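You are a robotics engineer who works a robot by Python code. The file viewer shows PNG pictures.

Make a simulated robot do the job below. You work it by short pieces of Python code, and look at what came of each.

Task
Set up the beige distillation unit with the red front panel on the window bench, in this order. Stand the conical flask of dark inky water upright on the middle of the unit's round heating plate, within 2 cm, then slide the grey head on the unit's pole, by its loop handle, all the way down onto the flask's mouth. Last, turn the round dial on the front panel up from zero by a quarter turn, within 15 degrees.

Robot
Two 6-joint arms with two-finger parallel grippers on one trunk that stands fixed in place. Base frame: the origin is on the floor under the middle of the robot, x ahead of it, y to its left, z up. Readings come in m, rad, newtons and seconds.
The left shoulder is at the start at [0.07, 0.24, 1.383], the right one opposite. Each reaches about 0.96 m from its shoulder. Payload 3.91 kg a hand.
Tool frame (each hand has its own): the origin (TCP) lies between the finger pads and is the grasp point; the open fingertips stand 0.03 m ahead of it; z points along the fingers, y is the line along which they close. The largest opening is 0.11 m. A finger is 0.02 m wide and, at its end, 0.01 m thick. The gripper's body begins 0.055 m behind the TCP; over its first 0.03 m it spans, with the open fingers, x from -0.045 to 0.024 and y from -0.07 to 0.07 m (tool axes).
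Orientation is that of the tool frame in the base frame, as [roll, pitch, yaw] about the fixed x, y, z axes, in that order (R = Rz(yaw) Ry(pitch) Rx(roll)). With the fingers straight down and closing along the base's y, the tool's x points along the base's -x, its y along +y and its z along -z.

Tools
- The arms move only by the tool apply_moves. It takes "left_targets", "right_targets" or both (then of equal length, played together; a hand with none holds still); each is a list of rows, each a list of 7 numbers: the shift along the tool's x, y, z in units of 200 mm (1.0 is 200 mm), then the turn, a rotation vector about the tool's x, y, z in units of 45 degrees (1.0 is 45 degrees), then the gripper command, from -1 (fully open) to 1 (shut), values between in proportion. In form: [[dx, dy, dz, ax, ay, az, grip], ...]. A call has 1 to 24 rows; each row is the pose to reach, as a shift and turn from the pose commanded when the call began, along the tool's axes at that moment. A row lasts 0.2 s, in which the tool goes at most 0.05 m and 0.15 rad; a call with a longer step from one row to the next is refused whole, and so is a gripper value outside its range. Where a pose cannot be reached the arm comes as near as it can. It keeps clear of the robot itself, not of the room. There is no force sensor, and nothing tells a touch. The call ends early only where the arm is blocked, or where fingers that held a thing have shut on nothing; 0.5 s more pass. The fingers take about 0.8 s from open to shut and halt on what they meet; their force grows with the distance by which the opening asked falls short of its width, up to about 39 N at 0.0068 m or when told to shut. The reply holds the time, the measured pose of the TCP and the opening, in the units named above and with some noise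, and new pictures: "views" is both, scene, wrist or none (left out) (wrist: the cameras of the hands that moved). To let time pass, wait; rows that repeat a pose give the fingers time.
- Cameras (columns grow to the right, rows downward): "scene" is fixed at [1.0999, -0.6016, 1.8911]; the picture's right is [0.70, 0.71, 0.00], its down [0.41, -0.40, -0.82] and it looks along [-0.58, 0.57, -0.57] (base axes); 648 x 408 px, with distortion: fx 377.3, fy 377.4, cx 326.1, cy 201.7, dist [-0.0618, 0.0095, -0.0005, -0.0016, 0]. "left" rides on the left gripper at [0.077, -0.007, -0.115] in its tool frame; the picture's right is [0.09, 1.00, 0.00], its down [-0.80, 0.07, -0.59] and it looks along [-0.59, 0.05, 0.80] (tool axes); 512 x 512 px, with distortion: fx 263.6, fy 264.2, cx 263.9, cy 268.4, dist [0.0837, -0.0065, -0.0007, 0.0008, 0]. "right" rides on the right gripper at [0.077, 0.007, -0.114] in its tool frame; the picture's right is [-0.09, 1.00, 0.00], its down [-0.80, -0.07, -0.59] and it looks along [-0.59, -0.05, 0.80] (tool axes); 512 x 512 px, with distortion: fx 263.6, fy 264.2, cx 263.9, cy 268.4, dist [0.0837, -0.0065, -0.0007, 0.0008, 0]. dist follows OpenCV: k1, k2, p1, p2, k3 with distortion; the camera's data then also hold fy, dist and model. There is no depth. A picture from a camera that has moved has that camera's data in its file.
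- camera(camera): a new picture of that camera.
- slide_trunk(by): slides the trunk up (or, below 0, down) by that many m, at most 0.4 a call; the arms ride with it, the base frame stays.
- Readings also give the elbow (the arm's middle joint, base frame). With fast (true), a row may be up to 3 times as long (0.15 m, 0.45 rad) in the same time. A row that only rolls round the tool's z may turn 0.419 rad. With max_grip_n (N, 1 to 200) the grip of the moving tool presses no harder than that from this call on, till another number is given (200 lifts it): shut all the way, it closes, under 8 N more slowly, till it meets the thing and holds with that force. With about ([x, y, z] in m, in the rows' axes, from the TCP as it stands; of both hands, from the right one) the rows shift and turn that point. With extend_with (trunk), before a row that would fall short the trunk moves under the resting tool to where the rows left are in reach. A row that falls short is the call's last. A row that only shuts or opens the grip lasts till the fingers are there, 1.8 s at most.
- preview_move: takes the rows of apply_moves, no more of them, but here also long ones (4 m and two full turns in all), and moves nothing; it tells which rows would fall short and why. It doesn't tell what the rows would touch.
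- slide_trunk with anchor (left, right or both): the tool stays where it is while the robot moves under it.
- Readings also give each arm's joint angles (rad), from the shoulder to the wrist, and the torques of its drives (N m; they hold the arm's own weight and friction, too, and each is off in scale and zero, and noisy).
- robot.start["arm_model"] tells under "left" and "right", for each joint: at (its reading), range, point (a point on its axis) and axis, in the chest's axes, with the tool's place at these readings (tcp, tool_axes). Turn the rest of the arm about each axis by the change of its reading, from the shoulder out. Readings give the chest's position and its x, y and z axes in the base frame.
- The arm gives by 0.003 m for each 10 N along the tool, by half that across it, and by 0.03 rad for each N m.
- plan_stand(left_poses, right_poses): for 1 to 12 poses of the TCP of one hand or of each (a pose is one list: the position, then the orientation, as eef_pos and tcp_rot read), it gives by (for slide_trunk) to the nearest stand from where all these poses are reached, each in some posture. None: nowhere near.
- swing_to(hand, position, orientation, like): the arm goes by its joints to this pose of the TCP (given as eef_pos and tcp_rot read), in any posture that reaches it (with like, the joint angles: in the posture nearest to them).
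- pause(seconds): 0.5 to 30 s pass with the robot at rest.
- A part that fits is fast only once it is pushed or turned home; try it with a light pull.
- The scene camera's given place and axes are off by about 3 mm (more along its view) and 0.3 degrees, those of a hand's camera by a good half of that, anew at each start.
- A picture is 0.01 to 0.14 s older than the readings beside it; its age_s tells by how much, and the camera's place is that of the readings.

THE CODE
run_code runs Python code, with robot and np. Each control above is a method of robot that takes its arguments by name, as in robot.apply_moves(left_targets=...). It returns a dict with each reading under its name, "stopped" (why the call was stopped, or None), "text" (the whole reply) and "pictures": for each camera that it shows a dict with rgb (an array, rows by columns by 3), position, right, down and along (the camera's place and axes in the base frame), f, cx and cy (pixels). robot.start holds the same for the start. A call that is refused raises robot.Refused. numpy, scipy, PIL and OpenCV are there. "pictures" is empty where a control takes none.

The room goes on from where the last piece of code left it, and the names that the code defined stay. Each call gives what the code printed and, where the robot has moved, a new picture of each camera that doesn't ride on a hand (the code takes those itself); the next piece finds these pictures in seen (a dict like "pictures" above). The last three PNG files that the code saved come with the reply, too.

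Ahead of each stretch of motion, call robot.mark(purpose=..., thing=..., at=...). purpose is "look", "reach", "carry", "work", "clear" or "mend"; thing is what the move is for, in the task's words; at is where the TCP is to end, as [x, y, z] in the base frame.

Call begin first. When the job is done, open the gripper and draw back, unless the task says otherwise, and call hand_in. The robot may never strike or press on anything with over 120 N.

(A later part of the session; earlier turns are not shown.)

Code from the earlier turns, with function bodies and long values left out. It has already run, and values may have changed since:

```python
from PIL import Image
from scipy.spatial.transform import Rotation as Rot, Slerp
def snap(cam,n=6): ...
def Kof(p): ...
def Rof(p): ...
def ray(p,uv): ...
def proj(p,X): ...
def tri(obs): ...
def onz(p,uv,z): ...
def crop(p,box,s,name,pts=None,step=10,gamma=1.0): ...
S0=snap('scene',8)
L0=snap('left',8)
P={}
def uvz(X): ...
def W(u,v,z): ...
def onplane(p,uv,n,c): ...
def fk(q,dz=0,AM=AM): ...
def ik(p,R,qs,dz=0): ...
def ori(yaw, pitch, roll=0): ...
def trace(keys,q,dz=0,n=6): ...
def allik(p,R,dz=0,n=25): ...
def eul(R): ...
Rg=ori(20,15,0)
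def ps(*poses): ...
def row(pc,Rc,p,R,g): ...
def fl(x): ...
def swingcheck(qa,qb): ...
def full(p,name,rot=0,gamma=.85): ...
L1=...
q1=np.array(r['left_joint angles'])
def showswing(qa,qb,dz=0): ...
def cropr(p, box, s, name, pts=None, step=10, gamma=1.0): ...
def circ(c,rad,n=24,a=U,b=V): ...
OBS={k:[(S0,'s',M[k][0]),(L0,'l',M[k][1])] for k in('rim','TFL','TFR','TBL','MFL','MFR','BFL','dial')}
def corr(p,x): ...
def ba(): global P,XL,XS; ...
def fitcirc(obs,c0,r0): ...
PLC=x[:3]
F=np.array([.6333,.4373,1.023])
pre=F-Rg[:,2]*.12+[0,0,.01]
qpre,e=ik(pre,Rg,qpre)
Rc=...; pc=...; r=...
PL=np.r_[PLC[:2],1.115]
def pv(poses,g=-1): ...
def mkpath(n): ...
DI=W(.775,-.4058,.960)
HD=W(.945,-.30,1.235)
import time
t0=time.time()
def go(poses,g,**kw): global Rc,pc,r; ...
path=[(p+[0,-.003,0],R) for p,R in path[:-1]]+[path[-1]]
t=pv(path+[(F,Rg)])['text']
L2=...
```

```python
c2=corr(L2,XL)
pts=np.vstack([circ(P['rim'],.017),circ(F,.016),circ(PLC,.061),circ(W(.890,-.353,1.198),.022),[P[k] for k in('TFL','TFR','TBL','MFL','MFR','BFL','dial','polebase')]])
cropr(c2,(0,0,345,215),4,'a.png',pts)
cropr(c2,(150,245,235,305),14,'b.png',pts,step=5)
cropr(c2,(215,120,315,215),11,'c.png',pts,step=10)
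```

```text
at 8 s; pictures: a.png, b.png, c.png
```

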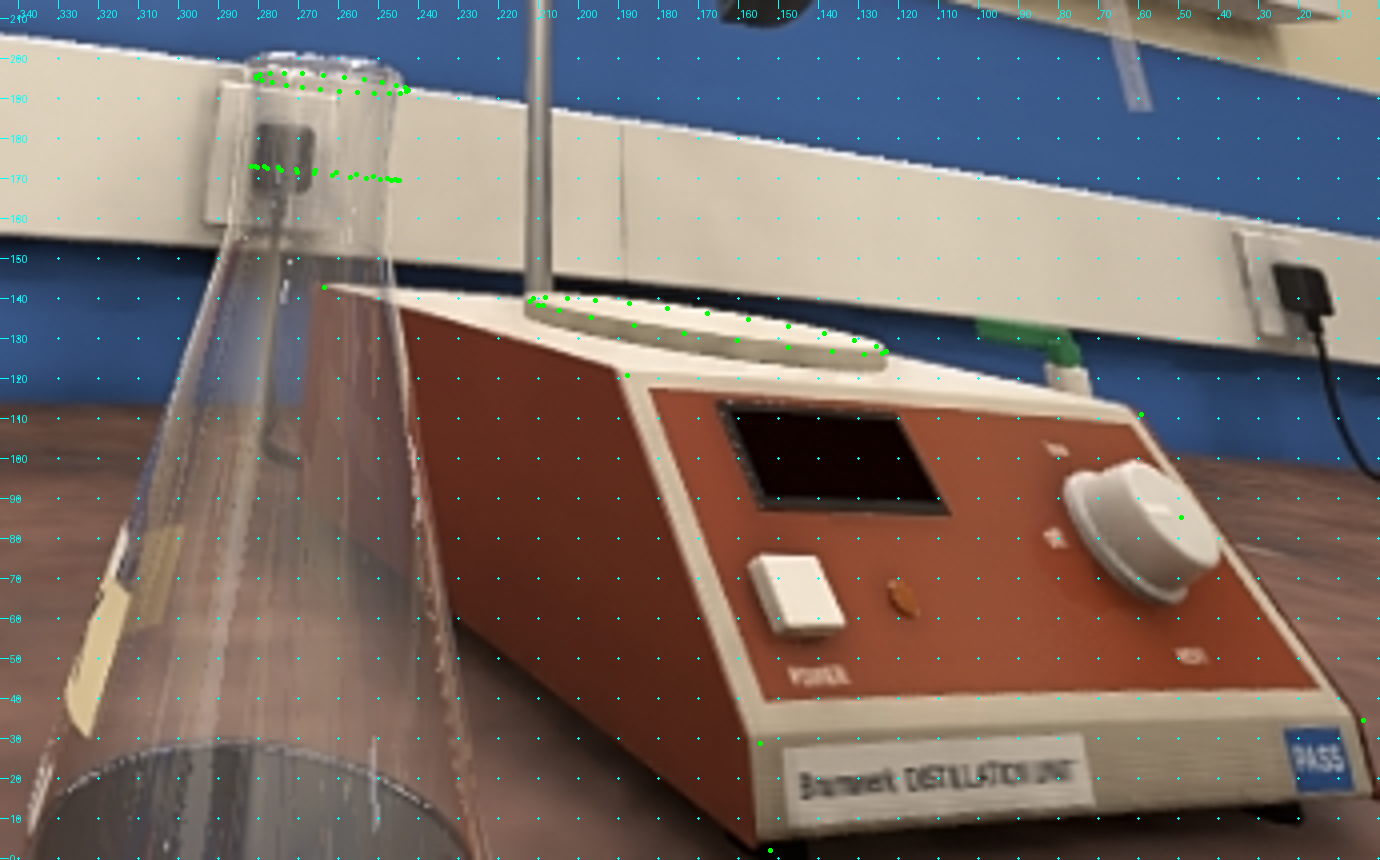

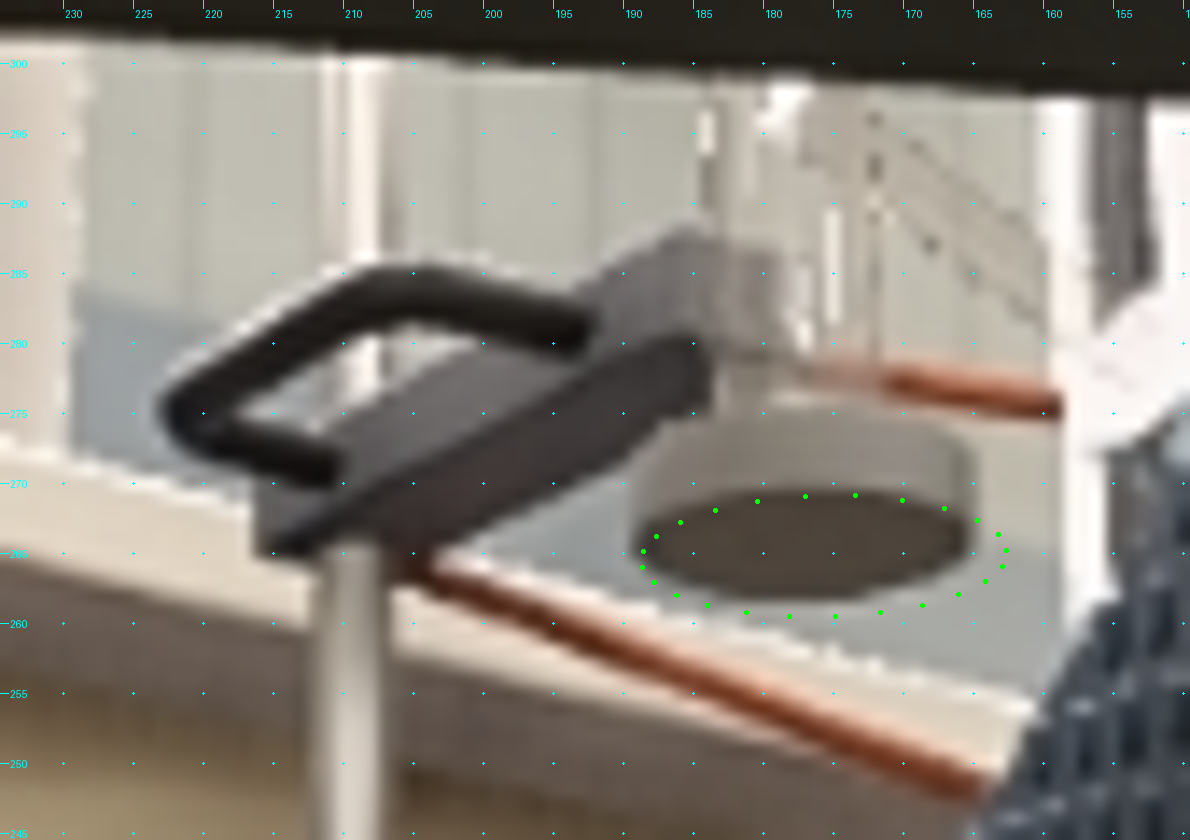

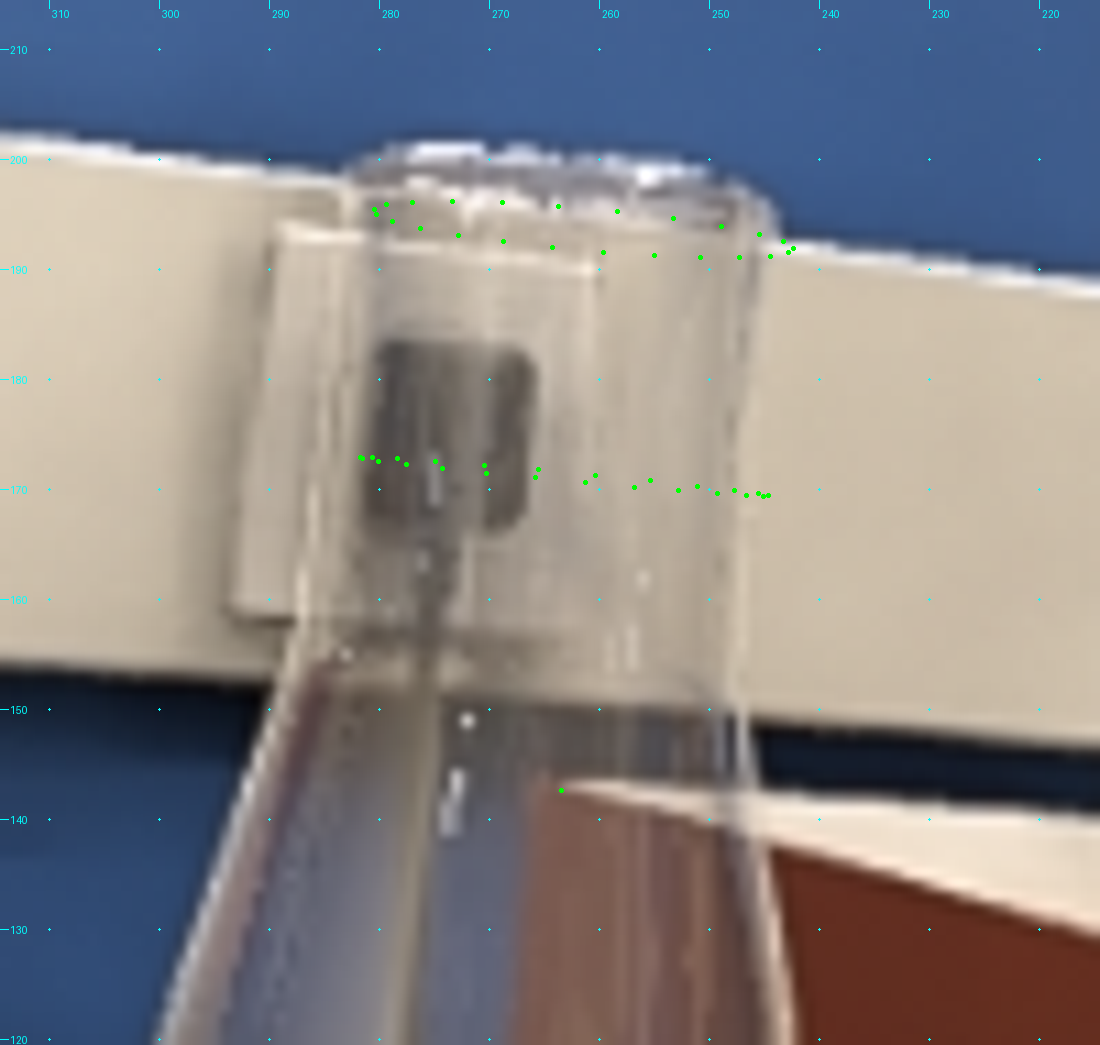

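```python
for k,uv in {'rim':(263.8,196.5),'TFL':(190,122.3),'TFR':(61,112.5),'TBL':(265,143),'MFL':(156.7,31.5),'MFR':(6,37.5),'BFL':(155.5,4.3),'dial':(51.6,86.3)}.items(): OBS[k].append((L2,'l',uv))
OBS['cap']=[(S0,'s',(511.2,227.5)),(L1,'l',(194.3,285)),(L2,'l',(177.3,265.6))]
OBS['hfar']=[(S0,'s',(538.8,208.4)),(L2,'l',(222.3,274.7))]
ba()
c2=corr(L2,XL)
for uv in [(207,284.3),(222.3,274.7),(193.5,280.6),(211,271)]: print(uvz(onz(c2,uv,P['hfar'][2])))
F=np.r_[P['rim'][:2]+[-.0003,.0008],1.025];print(F)
def line(p2,R2,n=None,p1=None,R1=None,vmax=.035,wmax=.11,ease=True):
    p1=pc if p1 is None else p1;R1=Rc if R1 is None else R1
    d=np.linalg.norm(p2-p1);a=Rot.from_matrix(R1.T@R2).magnitude()
    if n is None: n=max(2,int(np.ceil(max(d/vmax,a/wmax)*(1.5 if ease else 1))))
    sl=Slerp([0,1],Rot.from_matrix([R1,R2]));s=np.linspace(0,1,n+1)[1:]
    if ease: s=np.clip(3*s**2-2*s**3,0,1)
    return [(p1+(p2-p1)*k,sl(k).as_matrix()) for k in s]
def gw(w): return 1-2*w/.11
path=line(F,Rg,8)
go(path+[path[-1]],list(np.linspace(-1,gw(.07),8))+[1],max_grip_n=20)
L3=snap('left');S3=snap('scene');full(L3,'a.png',180);crop(S3,(385,185,475,275),11,'b.png',gamma=.8)
```

```text
XS [ 0.0001  0.0008  0.0003 -0.0024 -0.0002  0.0029] XL [-0.0013  0.0017 -0.0007  0.003   0.0051  0.0006] rms 0.6484558306397532
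rim [0.6304 0.4368 1.0432] [ 0.7546 -0.1369  1.0432]
TFL [0.7459 0.3902 0.9834] [ 0.8033 -0.2516  0.9834]
TFR [0.8851 0.2496 0.9837] [ 0.8024 -0.4494  0.9837]
TBL [0.8927 0.5376 0.9823] [ 1.0114 -0.2511  0.9823]
MFL [0.7186 0.362  0.9242] [ 0.7641 -0.2522  0.9242]
MFR [0.8577 0.222  0.9253] [ 0.7635 -0.4496  0.9253]
BFL [0.7193 0.3624 0.9074] [ 0.7649 -0.2524  0.9074]
dial [0.828  0.2574 0.9648] [ 0.7675 -0.4035  0.9648]
polebase [0.9471 0.4503 0.9837] [ 0.9881 -0.3513  0.9837]
TBR [1.0329 0.3936 0.9837] [ 1.0087 -0.452   0.9837]
cap [0.8767 0.3796 1.1987] [ 0.8883 -0.3515  1.1987]
hfar [0.9111 0.4728 1.2379] [ 0.9786 -0.3099  1.2379]
[ 0.9213 -0.3086  1.2379]
[ 0.9785 -0.3098  1.2379]
[ 0.9212 -0.3397  1.2379]
[ 0.9823 -0.3404  1.2379]
[0.6301 0.4376 1.025 ]
stopped None t 11.9 pos [0.6293 0.4372 1.027 ] err [-0.0008 -0.0004  0.002 ] rot err [-0.0006 -0.001   0.0037] w 0.034 
q [0.035, 0.4, 0.0, 1.803, -0.316, -0.672, 0.728] tau [13.58, 11.9, 0.5, 11.27, -0.01, 0.37, 0.01] chest [0.0027, -0.0013, 1.3817]
at 12 s; pictures: scene, a.png, b.png
```

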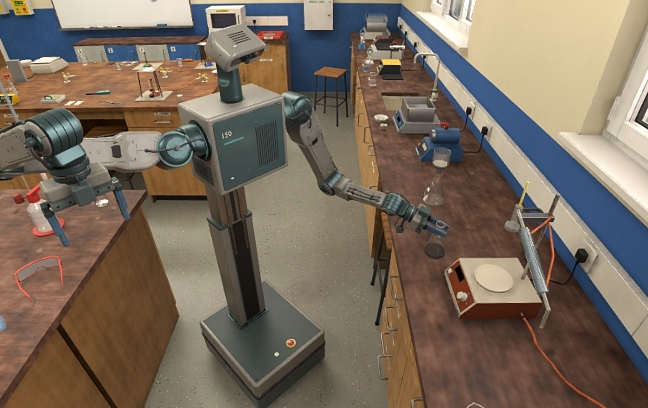

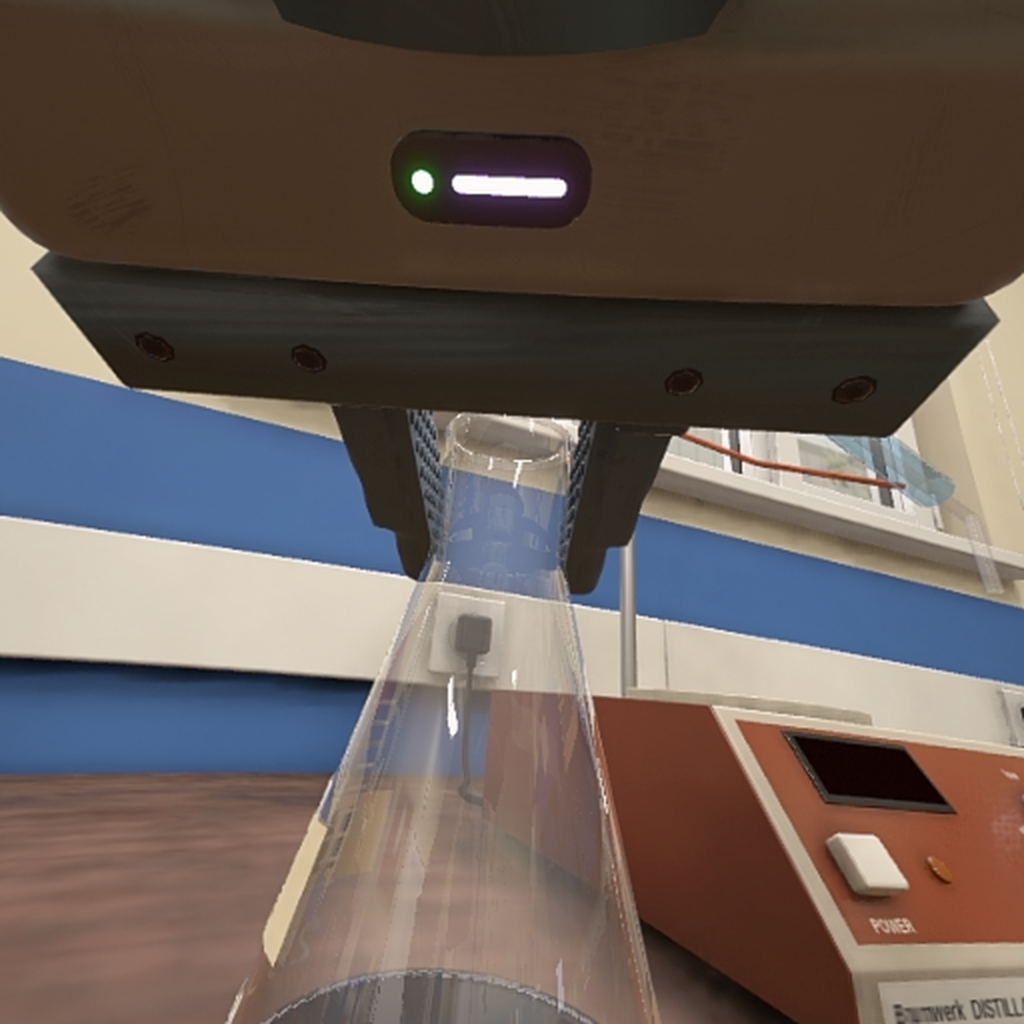

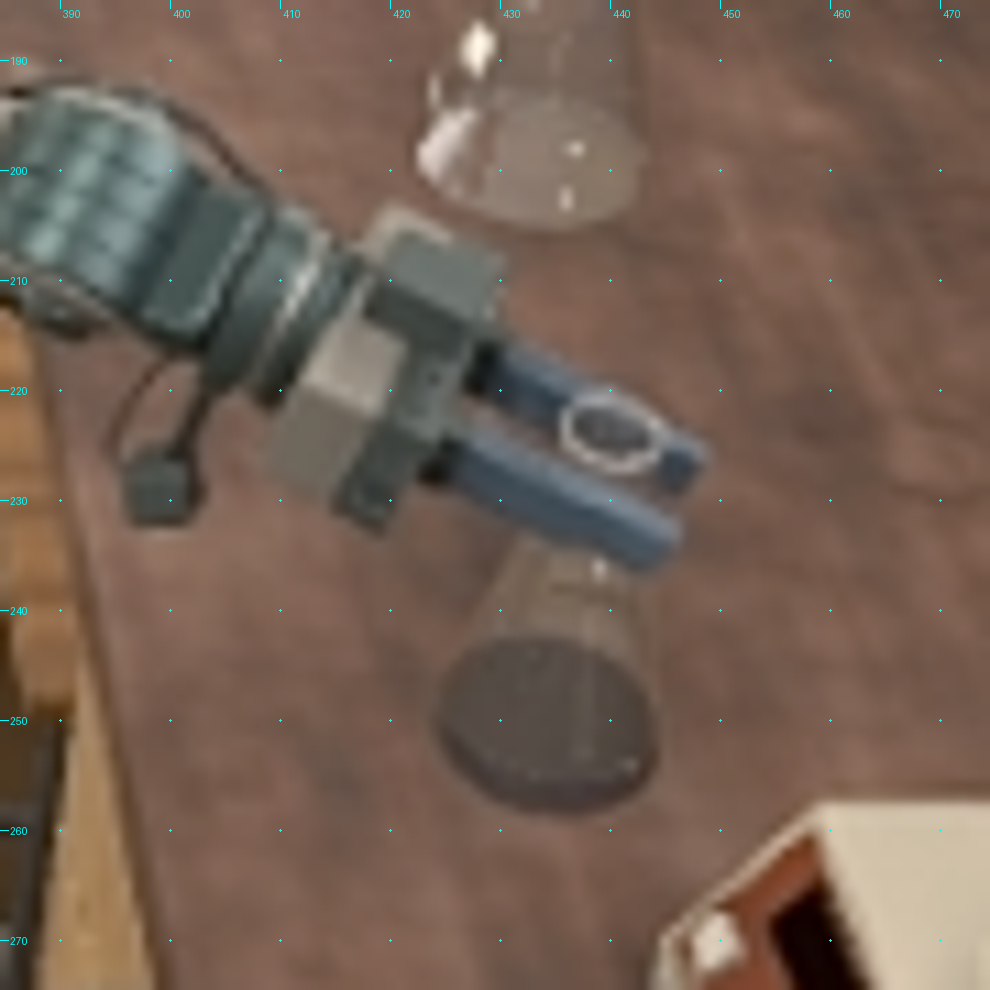

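```python
for a,b in [((430.5,221.3),(315,144.5)),((418.3,210.8),(337.5,97))]: print('bench',tri([(corr(S0,XS),a),(corr(L0,XL),b)]))
x,res=fitcirc([(corr(S0,XS),[(473.8,274),(512.6,282),(488,263.2),(498,291.3)]),(corr(L0,XL),[(187,291),(234.5,294),(209,275)]),(corr(L1,XL),[(237.7,170.5),(164,158.5),(215,178.7),(185,151.3),(210,154.3)])],W(.887,-.35,.995),.06)
print('plate',x,uvz(x[:3]));PLC=x[:3]
tgt=(PLC[:2]+P['cap'][:2])/2
ss=lambda s:(lambda t:3*t*t-2*t**3)(np.clip(s,0,1))
path=[]
for s in np.linspace(0,1,23)[1:]:
    h=ss((s-.2)/.7);z=F[2]+.115*ss(s/.38)-.016*ss((s-.78)/.22)
    path.append((np.r_[F[:2]+(tgt-F[:2])*h,z],Rg))
print(np.array([uvz(p) for p,_ in path]));t=pv(path,1)['text'];print(t)
if t.startswith('every'):
    robot.mark(purpose='carry',thing='conical flask of dark inky water',at=fl(np.r_[tgt,F[2]+.09]))
    go(path,1)
    L4=snap('left');S4=snap('scene');full(L4,'a.png',180);crop(corr(S4,XS),(440,195,560,315),9,'b.png',gamma=.8)
```

```text
bench (array([0.5154, 0.5966, 0.901 ]), array([ 0.4077, -0.0584, -0.1111, -0.1663]))
bench (array([0.4327, 0.6224, 0.8993]), array([-0.2389,  0.0146,  0.0554,  0.08  ]))
plate [0.876  0.3798 0.9904 0.0616] [ 0.888  -0.3508  0.9904]
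[[ 0.755  -0.1361  1.0295]
 [ 0.755  -0.1361  1.0416]
 [ 0.755  -0.1361  1.0588]
 [ 0.755  -0.1361  1.0788]
 [ 0.7555 -0.1371  1.0992]
 [ 0.759  -0.1426  1.1177]
 [ 0.7651 -0.1524  1.1319]
 [ 0.7734 -0.1659  1.1394]
 [ 0.7835 -0.1822  1.14  ]
 [ 0.795  -0.2008  1.14  ]
 [ 0.8074 -0.2208  1.14  ]
 [ 0.8202 -0.2416  1.14  ]
 [ 0.8332 -0.2624  1.14  ]
 [ 0.8457 -0.2826  1.14  ]
 [ 0.8574 -0.3015  1.14  ]
 [ 0.8678 -0.3184  1.14  ]
 [ 0.8765 -0.3324  1.14  ]
 [ 0.8831 -0.3431  1.1387]
 [ 0.8871 -0.3495  1.1348]
 [ 0.8881 -0.3512  1.1299]
 [ 0.8881 -0.3512  1.1258]
 [ 0.8881 -0.3512  1.124 ]]
every row is in reach
stopped None t 17.2 pos [0.8776 0.3797 1.124 ] err [0.0013 0.     0.    ] rot err [-0.0031 -0.     -0.0001] w 0.0335 
q [0.716, 0.136, 0.0, 1.148, -0.386, -0.627, 0.489] tau [31.82, 5.43, 0.47, 13.64, -0.1, 0.7, 0.02] chest [0.0041, -0.0018, 1.3813]
at 17 s; pictures: scene, a.png, b.png
```

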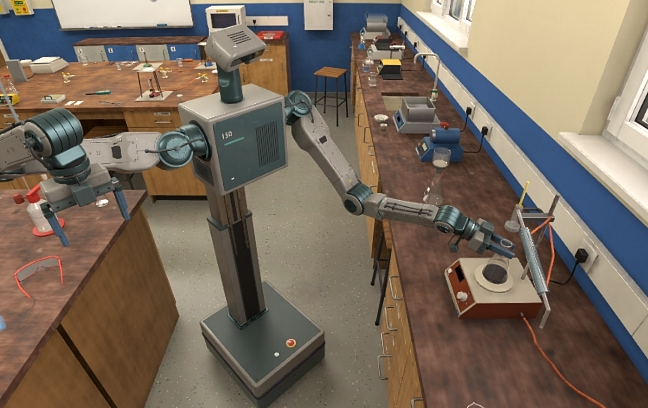

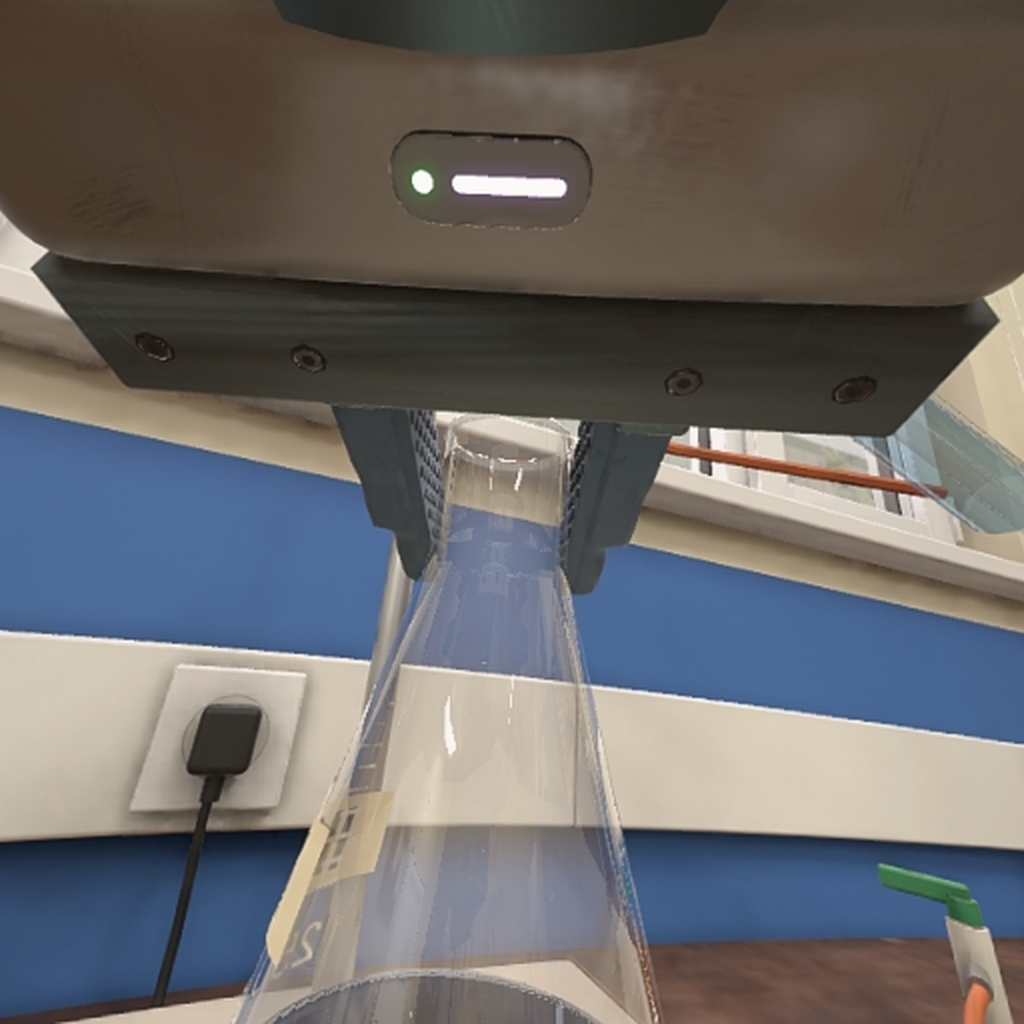

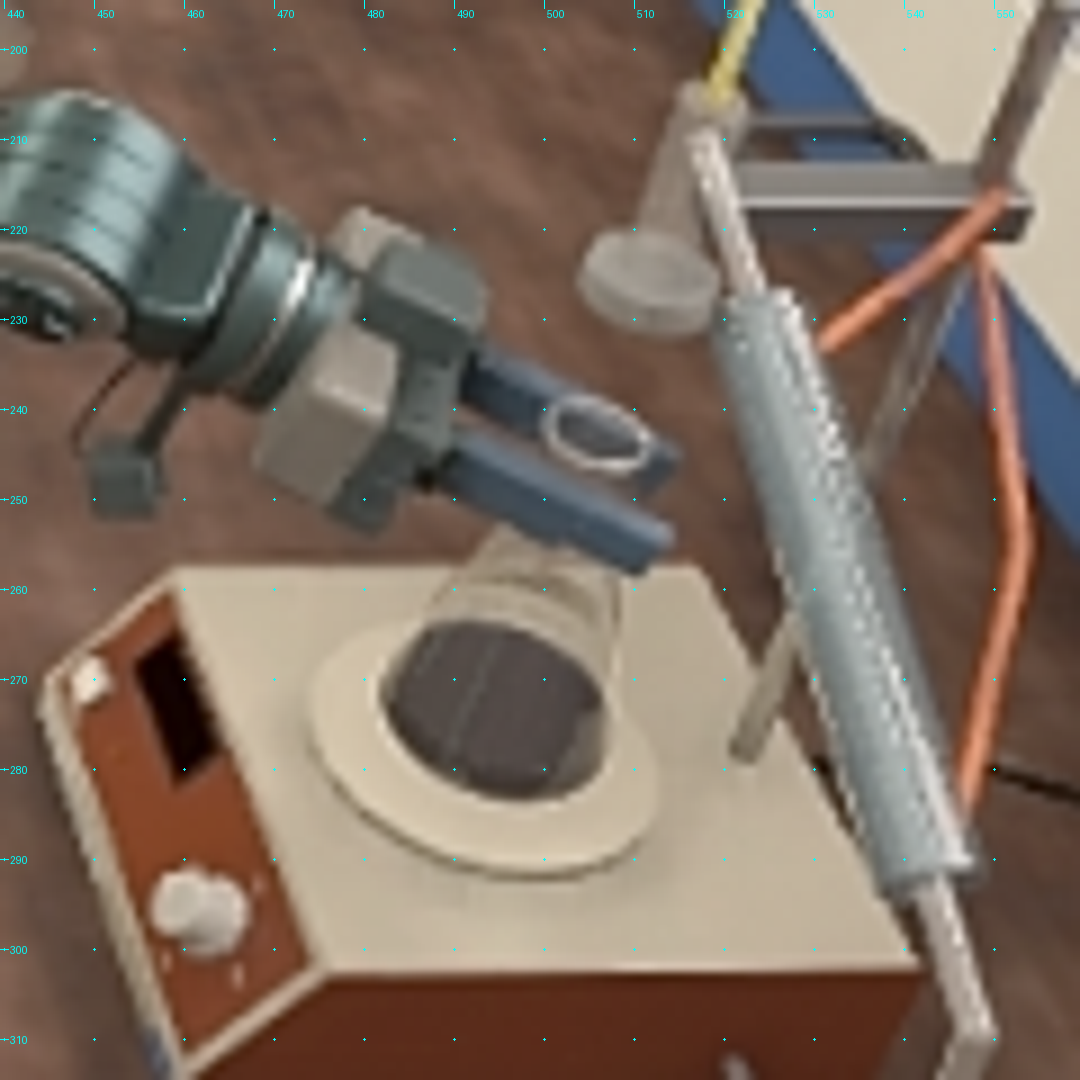

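```python
print('rim now',onz(corr(S4,XS),(506,242.7),1.1402),'target',tgt)
put=np.array([tgt[0]-.0015,tgt[1]+.0002,1.116])
go(line(put,Rg,4),1)
L5=snap('left',3)
robot.mark(purpose='clear',thing='conical flask of dark inky water',at=fl(put-Rg[:,2]*.08))
go([(put,Rg)],gw(.07))
L6=snap('left');S6=snap('scene')
cropr(L5,(210,200,310,310),6,'a.png');cropr(L6,(210,200,310,310),6,'b.png');cropr(L4,(210,200,310,310),6,'c.png')
Image.fromarray(np.hstack([np.array(Image.open(n)) for n in('c.png','a.png','b.png')])).save('a.png')
full(L6,'b.png',180)
crop(corr(S6,XS),(440,195,560,315),9,'c.png',np.vstack([circ(np.r_[tgt,1.1336],.017,12),circ(PLC,.04)]),gamma=.8)
```

```text
rim now [0.8777 0.3792 1.1402] target [0.8763 0.3797]
stopped None t 18.2 pos [0.876 0.381 1.117] err [0.0012 0.0011 0.001 ] rot err [-0.0009 -0.003  -0.0004] w 0.0335 
q [0.707, 0.136, 0.0, 1.147, -0.393, -0.616, 0.499] tau [28.97, 4.4, 0.32, 12.52, -0.18, 0.66, 0.05] chest [0.004, -0.0018, 1.3814]
stopped None t 19.0 pos [0.8751 0.3802 1.1161] err [0.0003 0.0003 0.0001] rot err [-0.0011 -0.003   0.0001] w 0.0698 
q [0.705, 0.136, 0.0, 1.145, -0.396, -0.611, 0.503] tau [28.75, 4.78, 0.47, 11.95, -0.04, 0.43, 0.0] chest [0.0038, -0.0019, 1.3813]
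at 19 s; pictures: scene, a.png, b.png, c.png
```

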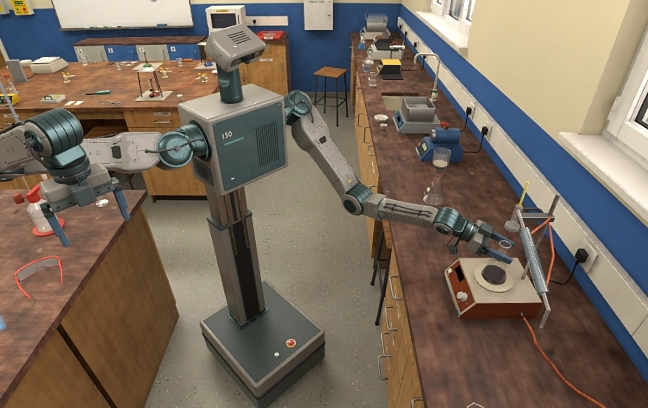

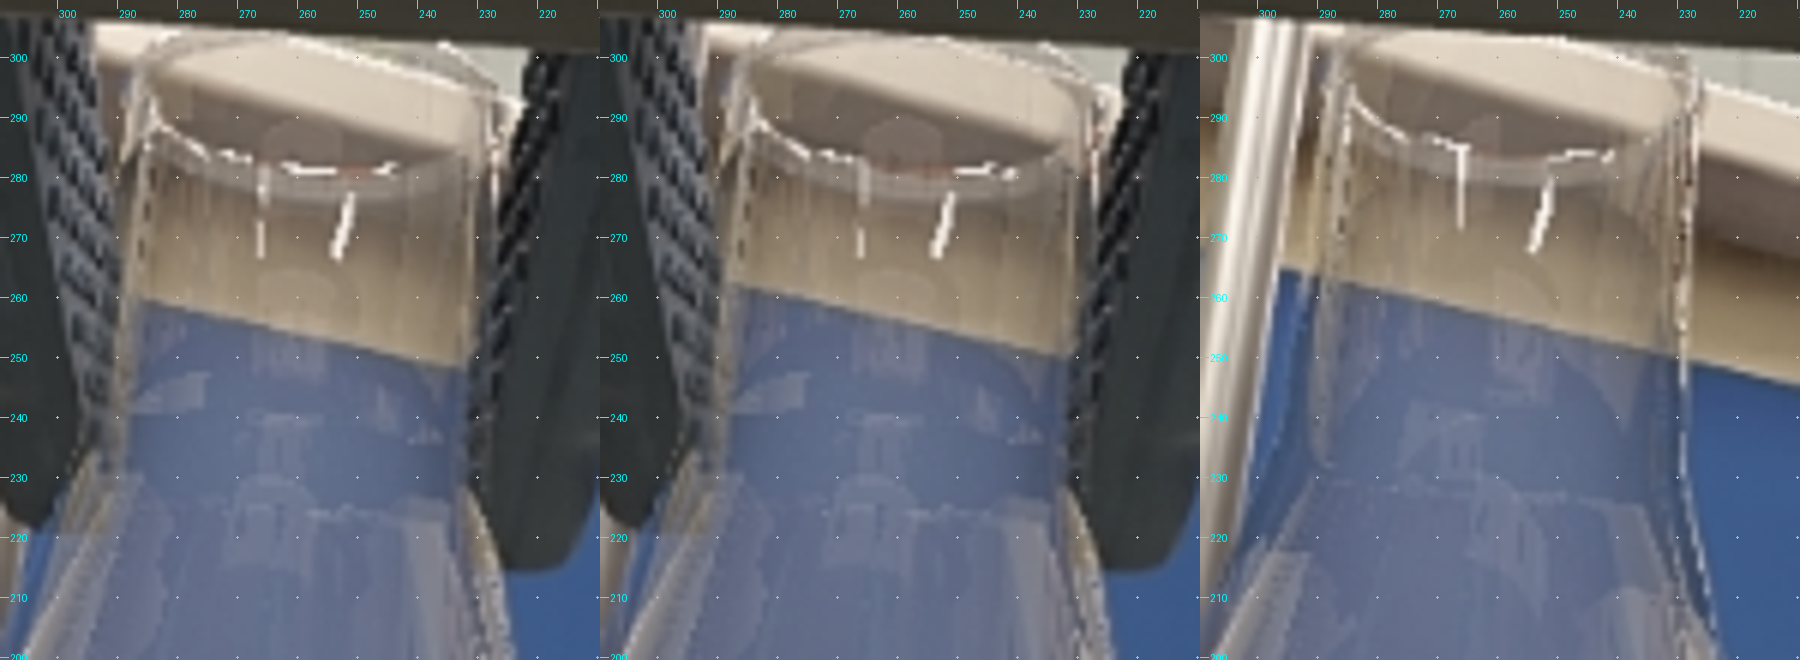

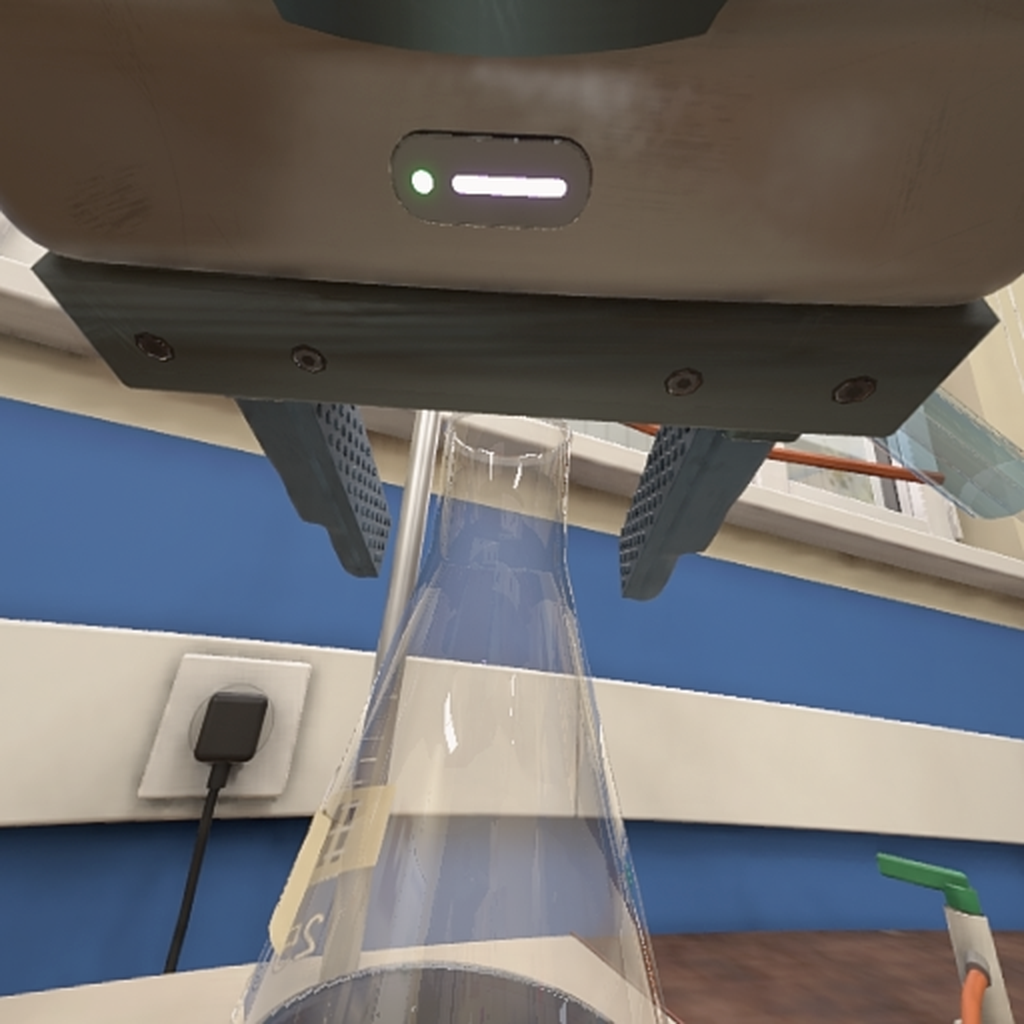

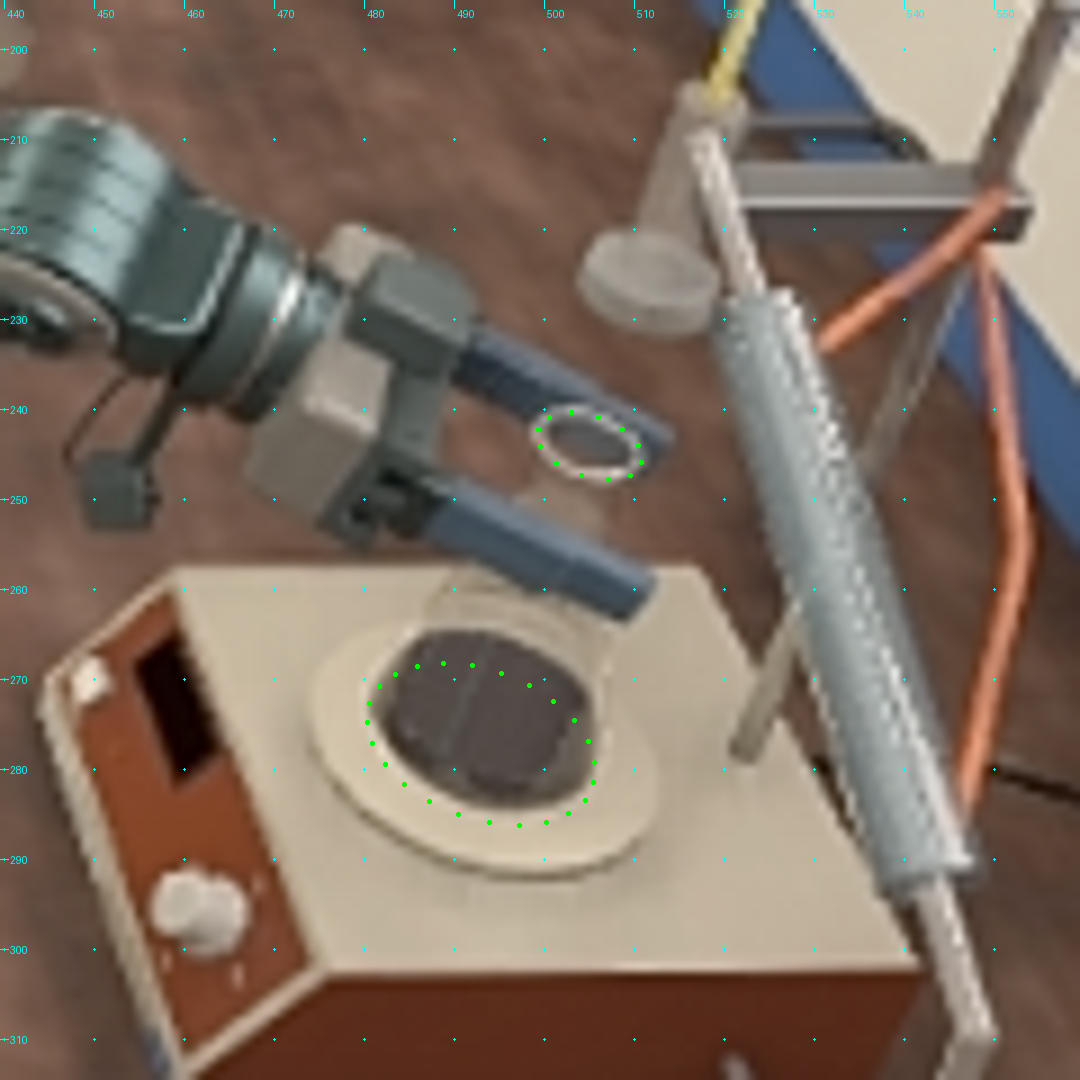

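```python
def boxpts(x,y,z,st=.005):
    g=np.meshgrid(*[np.linspace(a,b,max(2,int((b-a)/st)+1)) for a,b in(x,y,z)]);return np.stack([k.ravel() for k in g],1)
def hand(w):
    return np.vstack([boxpts((-.01,.01),(w/2,w/2+.014),(-.055,.03)),boxpts((-.01,.01),(-w/2-.014,-w/2),(-.055,.03)),
      boxpts((-.045,.024),(-.07,.07),(-.11,-.055),.01),boxpts((.05,.105),(-.03,.02),(-.15,-.10),.01),boxpts((-.045,.045),(-.05,.05),(-.24,-.11),.015)])
def obst(dz=0):
    return {'neck':(W(.888,-.351,1.09),W(.888,-.351,1.13),.018),'body':(W(.888,-.351,1.0),W(.888,-.351,1.03),.042),
     'cap':(W(.888,-.351,1.205+dz),W(.888,-.351,1.206+dz),.023),'head':(W(.888,-.351,1.21+dz),W(.888,-.351,1.36+dz),.012),
     'arm':(W(.9,-.351,1.238+dz),W(1.0,-.351,1.238+dz),.013),'pole':(W(.988,-.351,.98),W(.988,-.351,1.32),.006),
     'bar':(W(.921,-.309,1.238+dz),W(.979,-.309,1.238+dz),.004),'leg':(W(.921,-.309,1.238+dz),W(.921,-.34,1.238+dz),.004),
     'cond':(W(.888,-.36,1.27+dz),W(.888,-.66,1.16+dz),.018)}
def clear(path,ws,dz=0):
    best={}
    for i,((p,R),w) in enumerate(zip(path,ws)):
        X=hand(w)@R.T+p
        ds={}
        for k,(a,b,rad) in obst(dz).items():
            t=np.clip((X-a)@(b-a)/((b-a)@(b-a)),0,1);ds[k]=np.linalg.norm(X-a-np.outer(t,b-a),axis=1).min()-rad
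        Y=uvz(X);ds['bench']=Y[:,2].min()-.9
        ds['unit']=np.max([Y[:,2]-.984,Y[:,1]+.251,-.451-Y[:,1],.763-Y[:,0],-(Y[:,0]-.803)*.833+(Y[:,2]-.9835)*.553],0).min()
        for k,d in ds.items():
            if k not in best or d<best[k][0]: best[k]=(round(float(d),3),i)
    return best
def bez(cp,s):
    cp=[np.array(c) for c in cp]
    while len(cp)>1: cp=[a+(b-a)*s for a,b in zip(cp[:-1],cp[1:])]
    return cp[0]
def qs(path):
    q=np.array(r['left_joint angles']);out=[]
    for p,R in path: q,e=ik(p,R,q);out.append(np.r_[q,e])
    return np.array(out).round(2)
Rh=ori(-20,0,-90);H=W(.946,-.302,1.238);Hpre=H-Rh[:,2]*.055
sl=Slerp([0,1],Rot.from_matrix([Rg,Rh]))
path=[(bez([put,put-Rg[:,2]*.13,Hpre-Rh[:,2]*.07,Hpre],ss(s)*.5+s*.5),sl(float(np.interp(s,[0,.15,.25,.9,1],[0,0,.07,.94,1]))).as_matrix()) for s in np.linspace(0,1,21)[1:]]
ws=np.interp(np.linspace(0,1,20),[0,.3,1],[.07,.07,.05])
print(np.array([uvz(p) for p,_ in path]));print(qs(path));print(clear(path,ws));print(clear([(H,Rh)],[.008]));print(pv(path+[(H,Rh),(H-[0,0,.07],Rh)])['text'])
print(max(Rot.from_matrix(a[1].T@b[1]).magnitude() for a,b in zip(path[:-1],path[1:])))
```

```text
[[ 0.878  -0.3453  1.119 ]
 [ 0.8682 -0.3392  1.1231]
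 [ 0.8586 -0.3316  1.1283]
 [ 0.8504 -0.3228  1.1346]
 [ 0.8441 -0.3127  1.1421]
 [ 0.8402 -0.3018  1.1505]
 [ 0.8391 -0.2903  1.1598]
 [ 0.8407 -0.2788  1.1696]
 [ 0.8449 -0.2676  1.1796]
 [ 0.8512 -0.2574  1.1896]
 [ 0.8592 -0.2485  1.1992]
 [ 0.8683 -0.2413  1.2081]
 [ 0.8779 -0.2363  1.2161]
 [ 0.8874 -0.2334  1.2228]
 [ 0.8963 -0.2328  1.2283]
 [ 0.9042 -0.2343  1.2324]
 [ 0.9108 -0.2376  1.2352]
 [ 0.9161 -0.242   1.237 ]
 [ 0.92   -0.2471  1.2378]
 [ 0.9228 -0.2522  1.238 ]]
[[ 0.68  0.13  0.    1.18 -0.39 -0.63  0.49  0.  ]
 [ 0.66  0.13  0.    1.24 -0.38 -0.66  0.48  0.  ]
 [ 0.63  0.13  0.    1.3  -0.36 -0.7   0.46  0.  ]
 [ 0.61  0.15  0.    1.37 -0.29 -0.73  0.46  0.  ]
 [ 0.58  0.17  0.    1.43 -0.21 -0.77  0.46  0.  ]
 [ 0.57  0.21  0.    1.48 -0.09 -0.81  0.49  0.  ]
 [ 0.56  0.26  0.    1.52  0.03 -0.83  0.53  0.  ]
 [ 0.55  0.31  0.    1.55  0.15 -0.85  0.58  0.  ]
 [ 0.55  0.37  0.    1.56  0.28 -0.85  0.63  0.  ]
 [ 0.55  0.42  0.    1.56  0.4  -0.84  0.68  0.  ]
 [ 0.56  0.47  0.    1.54  0.53 -0.82  0.71  0.  ]
 [ 0.57  0.51  0.    1.51  0.66 -0.79  0.73  0.  ]
 [ 0.59  0.54  0.    1.47  0.79 -0.76  0.74  0.  ]
 [ 0.61  0.56  0.    1.43  0.92 -0.73  0.73  0.  ]
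 [ 0.63  0.57  0.    1.37  1.05 -0.71  0.71  0.  ]
 [ 0.65  0.58  0.    1.32  1.17 -0.69  0.68  0.  ]
 [ 0.67  0.57  0.    1.26  1.3  -0.68  0.65  0.  ]
 [ 0.69  0.56  0.    1.21  1.42 -0.67  0.62  0.  ]
 [ 0.71  0.55  0.    1.17  1.47 -0.67  0.6   0.  ]
 [ 0.72  0.54  0.    1.14  1.52 -0.66  0.58  0.  ]]
{'neck': (0.012, 2), 'body': (0.039, 0), 'cap': (0.025, 7), 'head': (0.037, 8), 'arm': (0.052, 9), 'pole': (0.065, 0), 'bar': (0.032, 19), 'leg': (0.032, 19), 'cond': (0.062, 10), 'bench': (0.143, 0), 'unit': (0.059, 0)}
{'neck': (0.079, 0), 'body': (0.123, 0), 'cap': (0.042, 0), 'head': (0.051, 0), 'arm': (0.005, 0), 'pole': (0.027, 0), 'bar': (0.0, 0), 'leg': (0.012, 0), 'cond': (0.051, 0), 'bench': (0.268, 0), 'unit': (0.184, 0)}
every row is in reach
0.10825875681779437
at 19 s; pictures: scene
```

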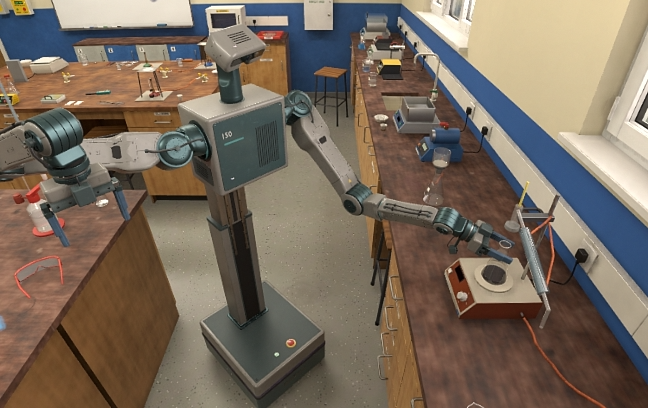

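```python
path=[(bez([put,put-Rg[:,2]*.10,put-Rg[:,2]*.11,Hpre-Rh[:,2]*.065,Hpre],ss(s)*.5+s*.5),sl(float(np.interp(s,[0,.15,.25,.9,1],[0,0,.07,.94,1]))).as_matrix()) for s in np.linspace(0,1,19)[1:]]
ws=np.interp(np.linspace(0,1,18),[0,.3,1],[.07,.07,.05])
c=clear(path,ws);print(c)
if min(v[0] for v in c.values())>.013:
    robot.mark(purpose='reach',thing="loop handle of the grey head",at=fl(H))
    go(path,[gw(w) for w in ws])
    L7=snap('left');S7=snap('scene')
    hp=np.array([W(u,-.309,1.238) for u in np.linspace(.921,.979,7)]+[W(.921,-.339,1.238),W(.979,-.339,1.238)])
    crop(corr(L7,XL),(0,0,512,330),3,'a.png',np.vstack([hp,circ(P['cap'],.021),circ(np.r_[tgt,1.1336],.017)]),step=50,gamma=.8)
    Image.open('a.png').rotate(-90,expand=True).save('a.png')
    crop(S7,(440,150,580,315),7,'b.png',gamma=.8)
```

```text
{'neck': (0.016, 0), 'body': (0.039, 0), 'cap': (0.031, 9), 'head': (0.041, 9), 'arm': (0.051, 10), 'pole': (0.066, 0), 'bar': (0.032, 17), 'leg': (0.032, 17), 'cond': (0.061, 10), 'bench': (0.144, 0), 'unit': (0.06, 0)}
stopped None t 23.9 pos [0.831  0.4746 1.2385] err [0.0002 0.0004 0.0005] rot err [ 0.0008  0.0041 -0.002 ] w 0.0507 
q [0.719, 0.552, 0.0, 1.157, 1.52, -0.665, 0.592] tau [25.96, 13.16, 0.43, 10.33, 0.7, 0.37, 0.04] chest [0.0033, -0.0017, 1.382]
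at 24 s; pictures: scene, a.png, b.png
```

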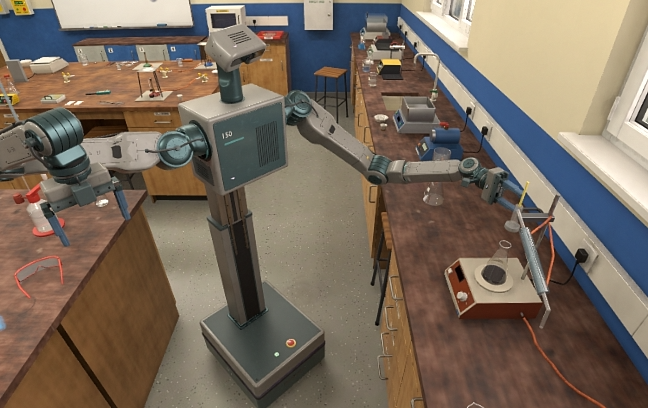

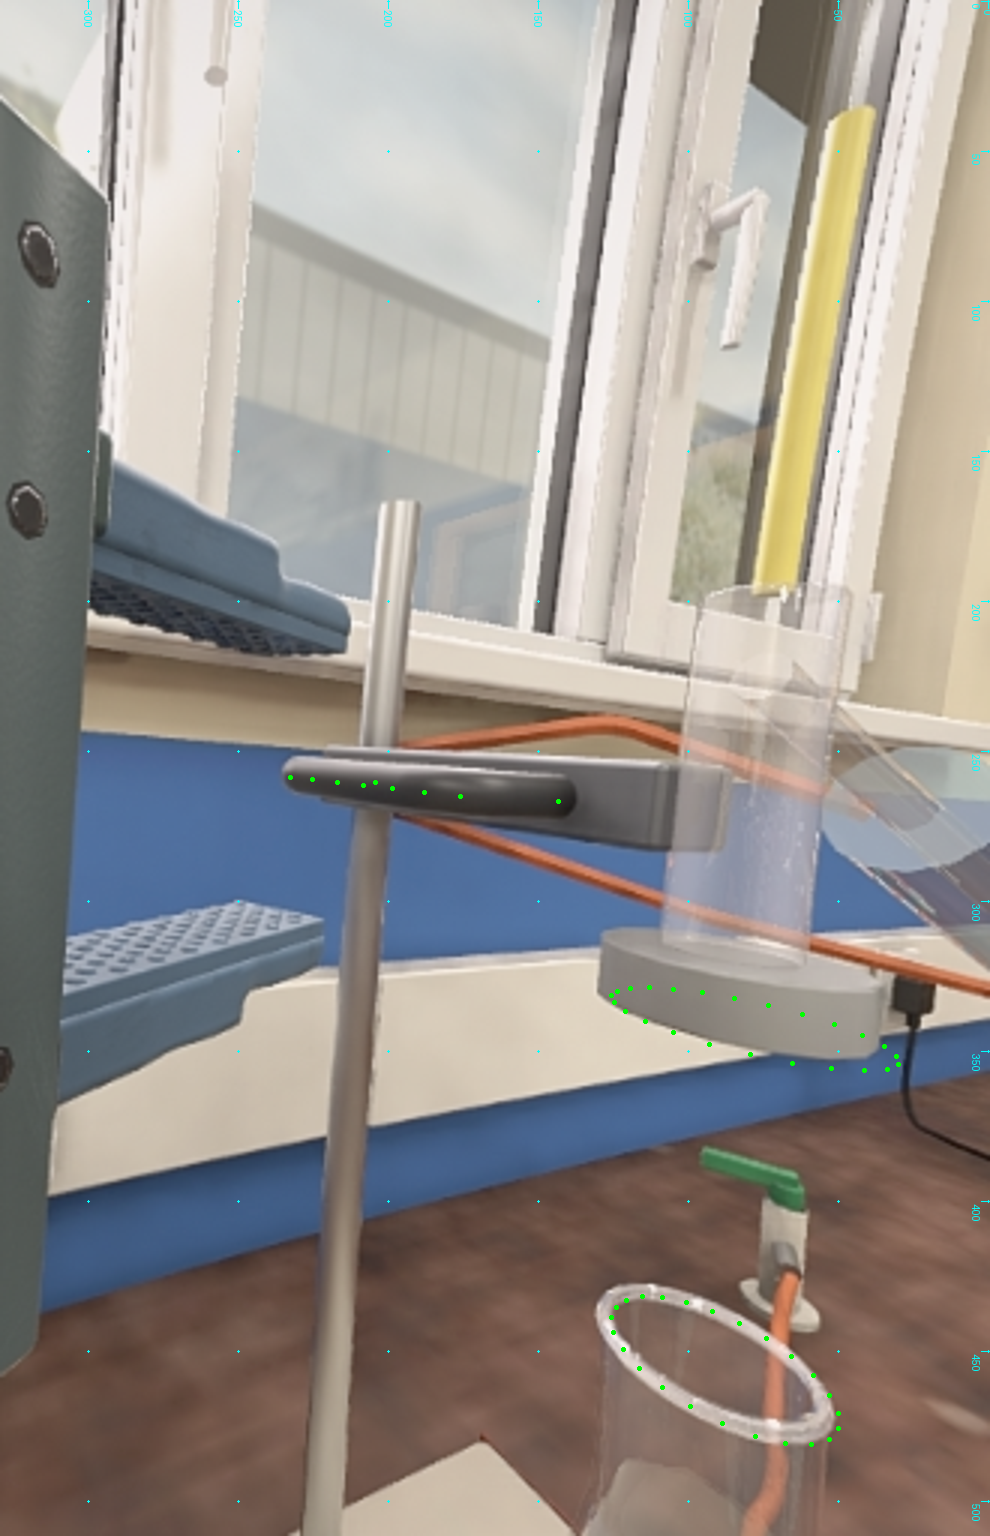

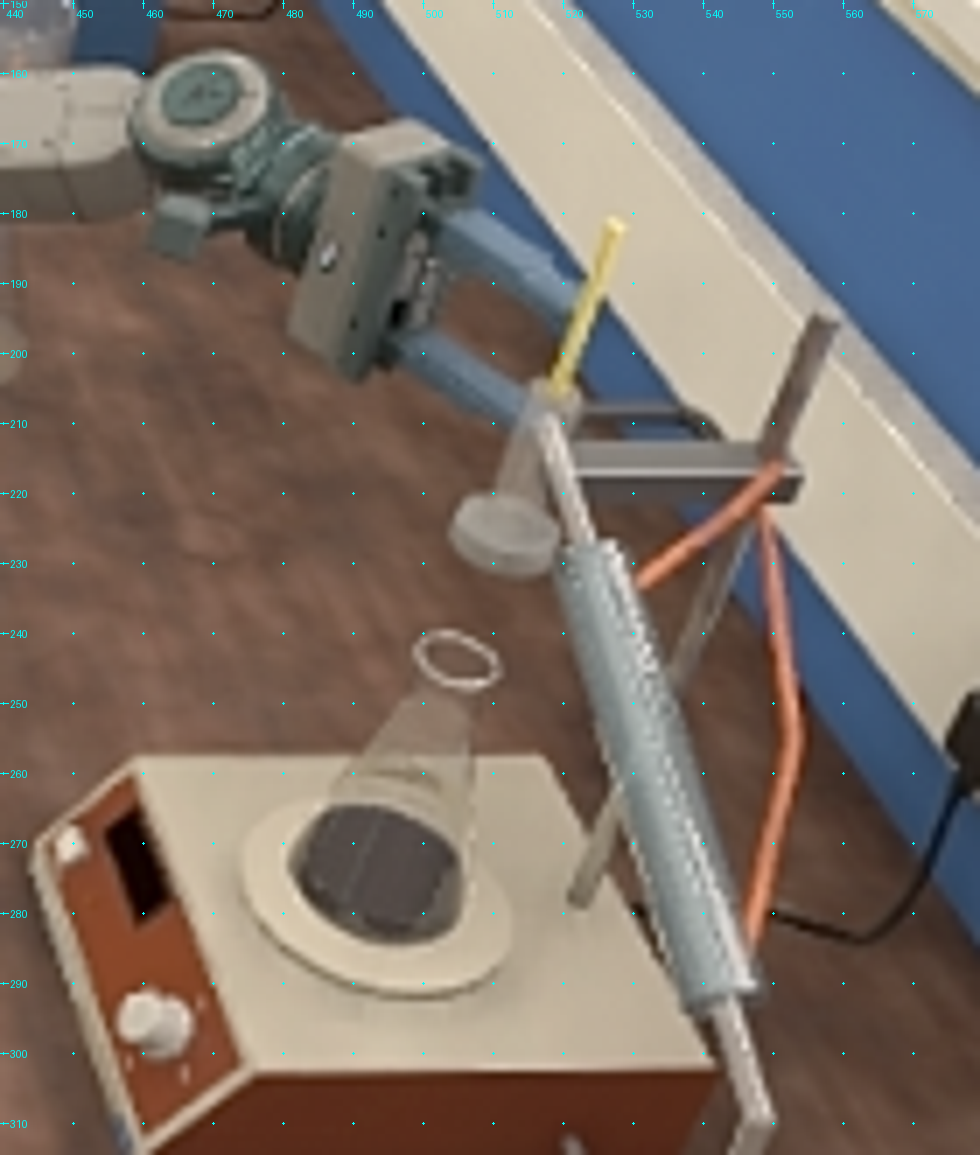

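```python
H=W(.947,-.3015,1.238)
path=line(H,Rh,5)
go(path+[path[-1]],[gw(w) for w in np.linspace(.05,.036,5)]+[1],max_grip_n=30)
def side(p,name,pts=None,box=(100,0,512,330),s=3):
    crop(corr(p,XL),box,s,name,pts,step=50,gamma=.8);Image.open(name).rotate(-90,expand=True).save(name)
L8=snap('left');S8=snap('scene');side(L8,'a.png');crop(S8,(460,160,570,270),9,'b.png',gamma=.8)
```

```text
stopped None t 27.2 pos [0.8826 0.4567 1.2366] err [-0.0002  0.0003 -0.0014] rot err [-0.0012  0.0041  0.001 ] w 0.0098 
q [0.873, 0.457, 0.0, 0.93, 1.517, -0.679, 0.442] tau [29.41, 10.37, 0.6, 11.06, 0.65, 0.34, 0.08] chest [0.003, -0.002, 1.382]
at 27 s; pictures: scene, a.png, b.png
```

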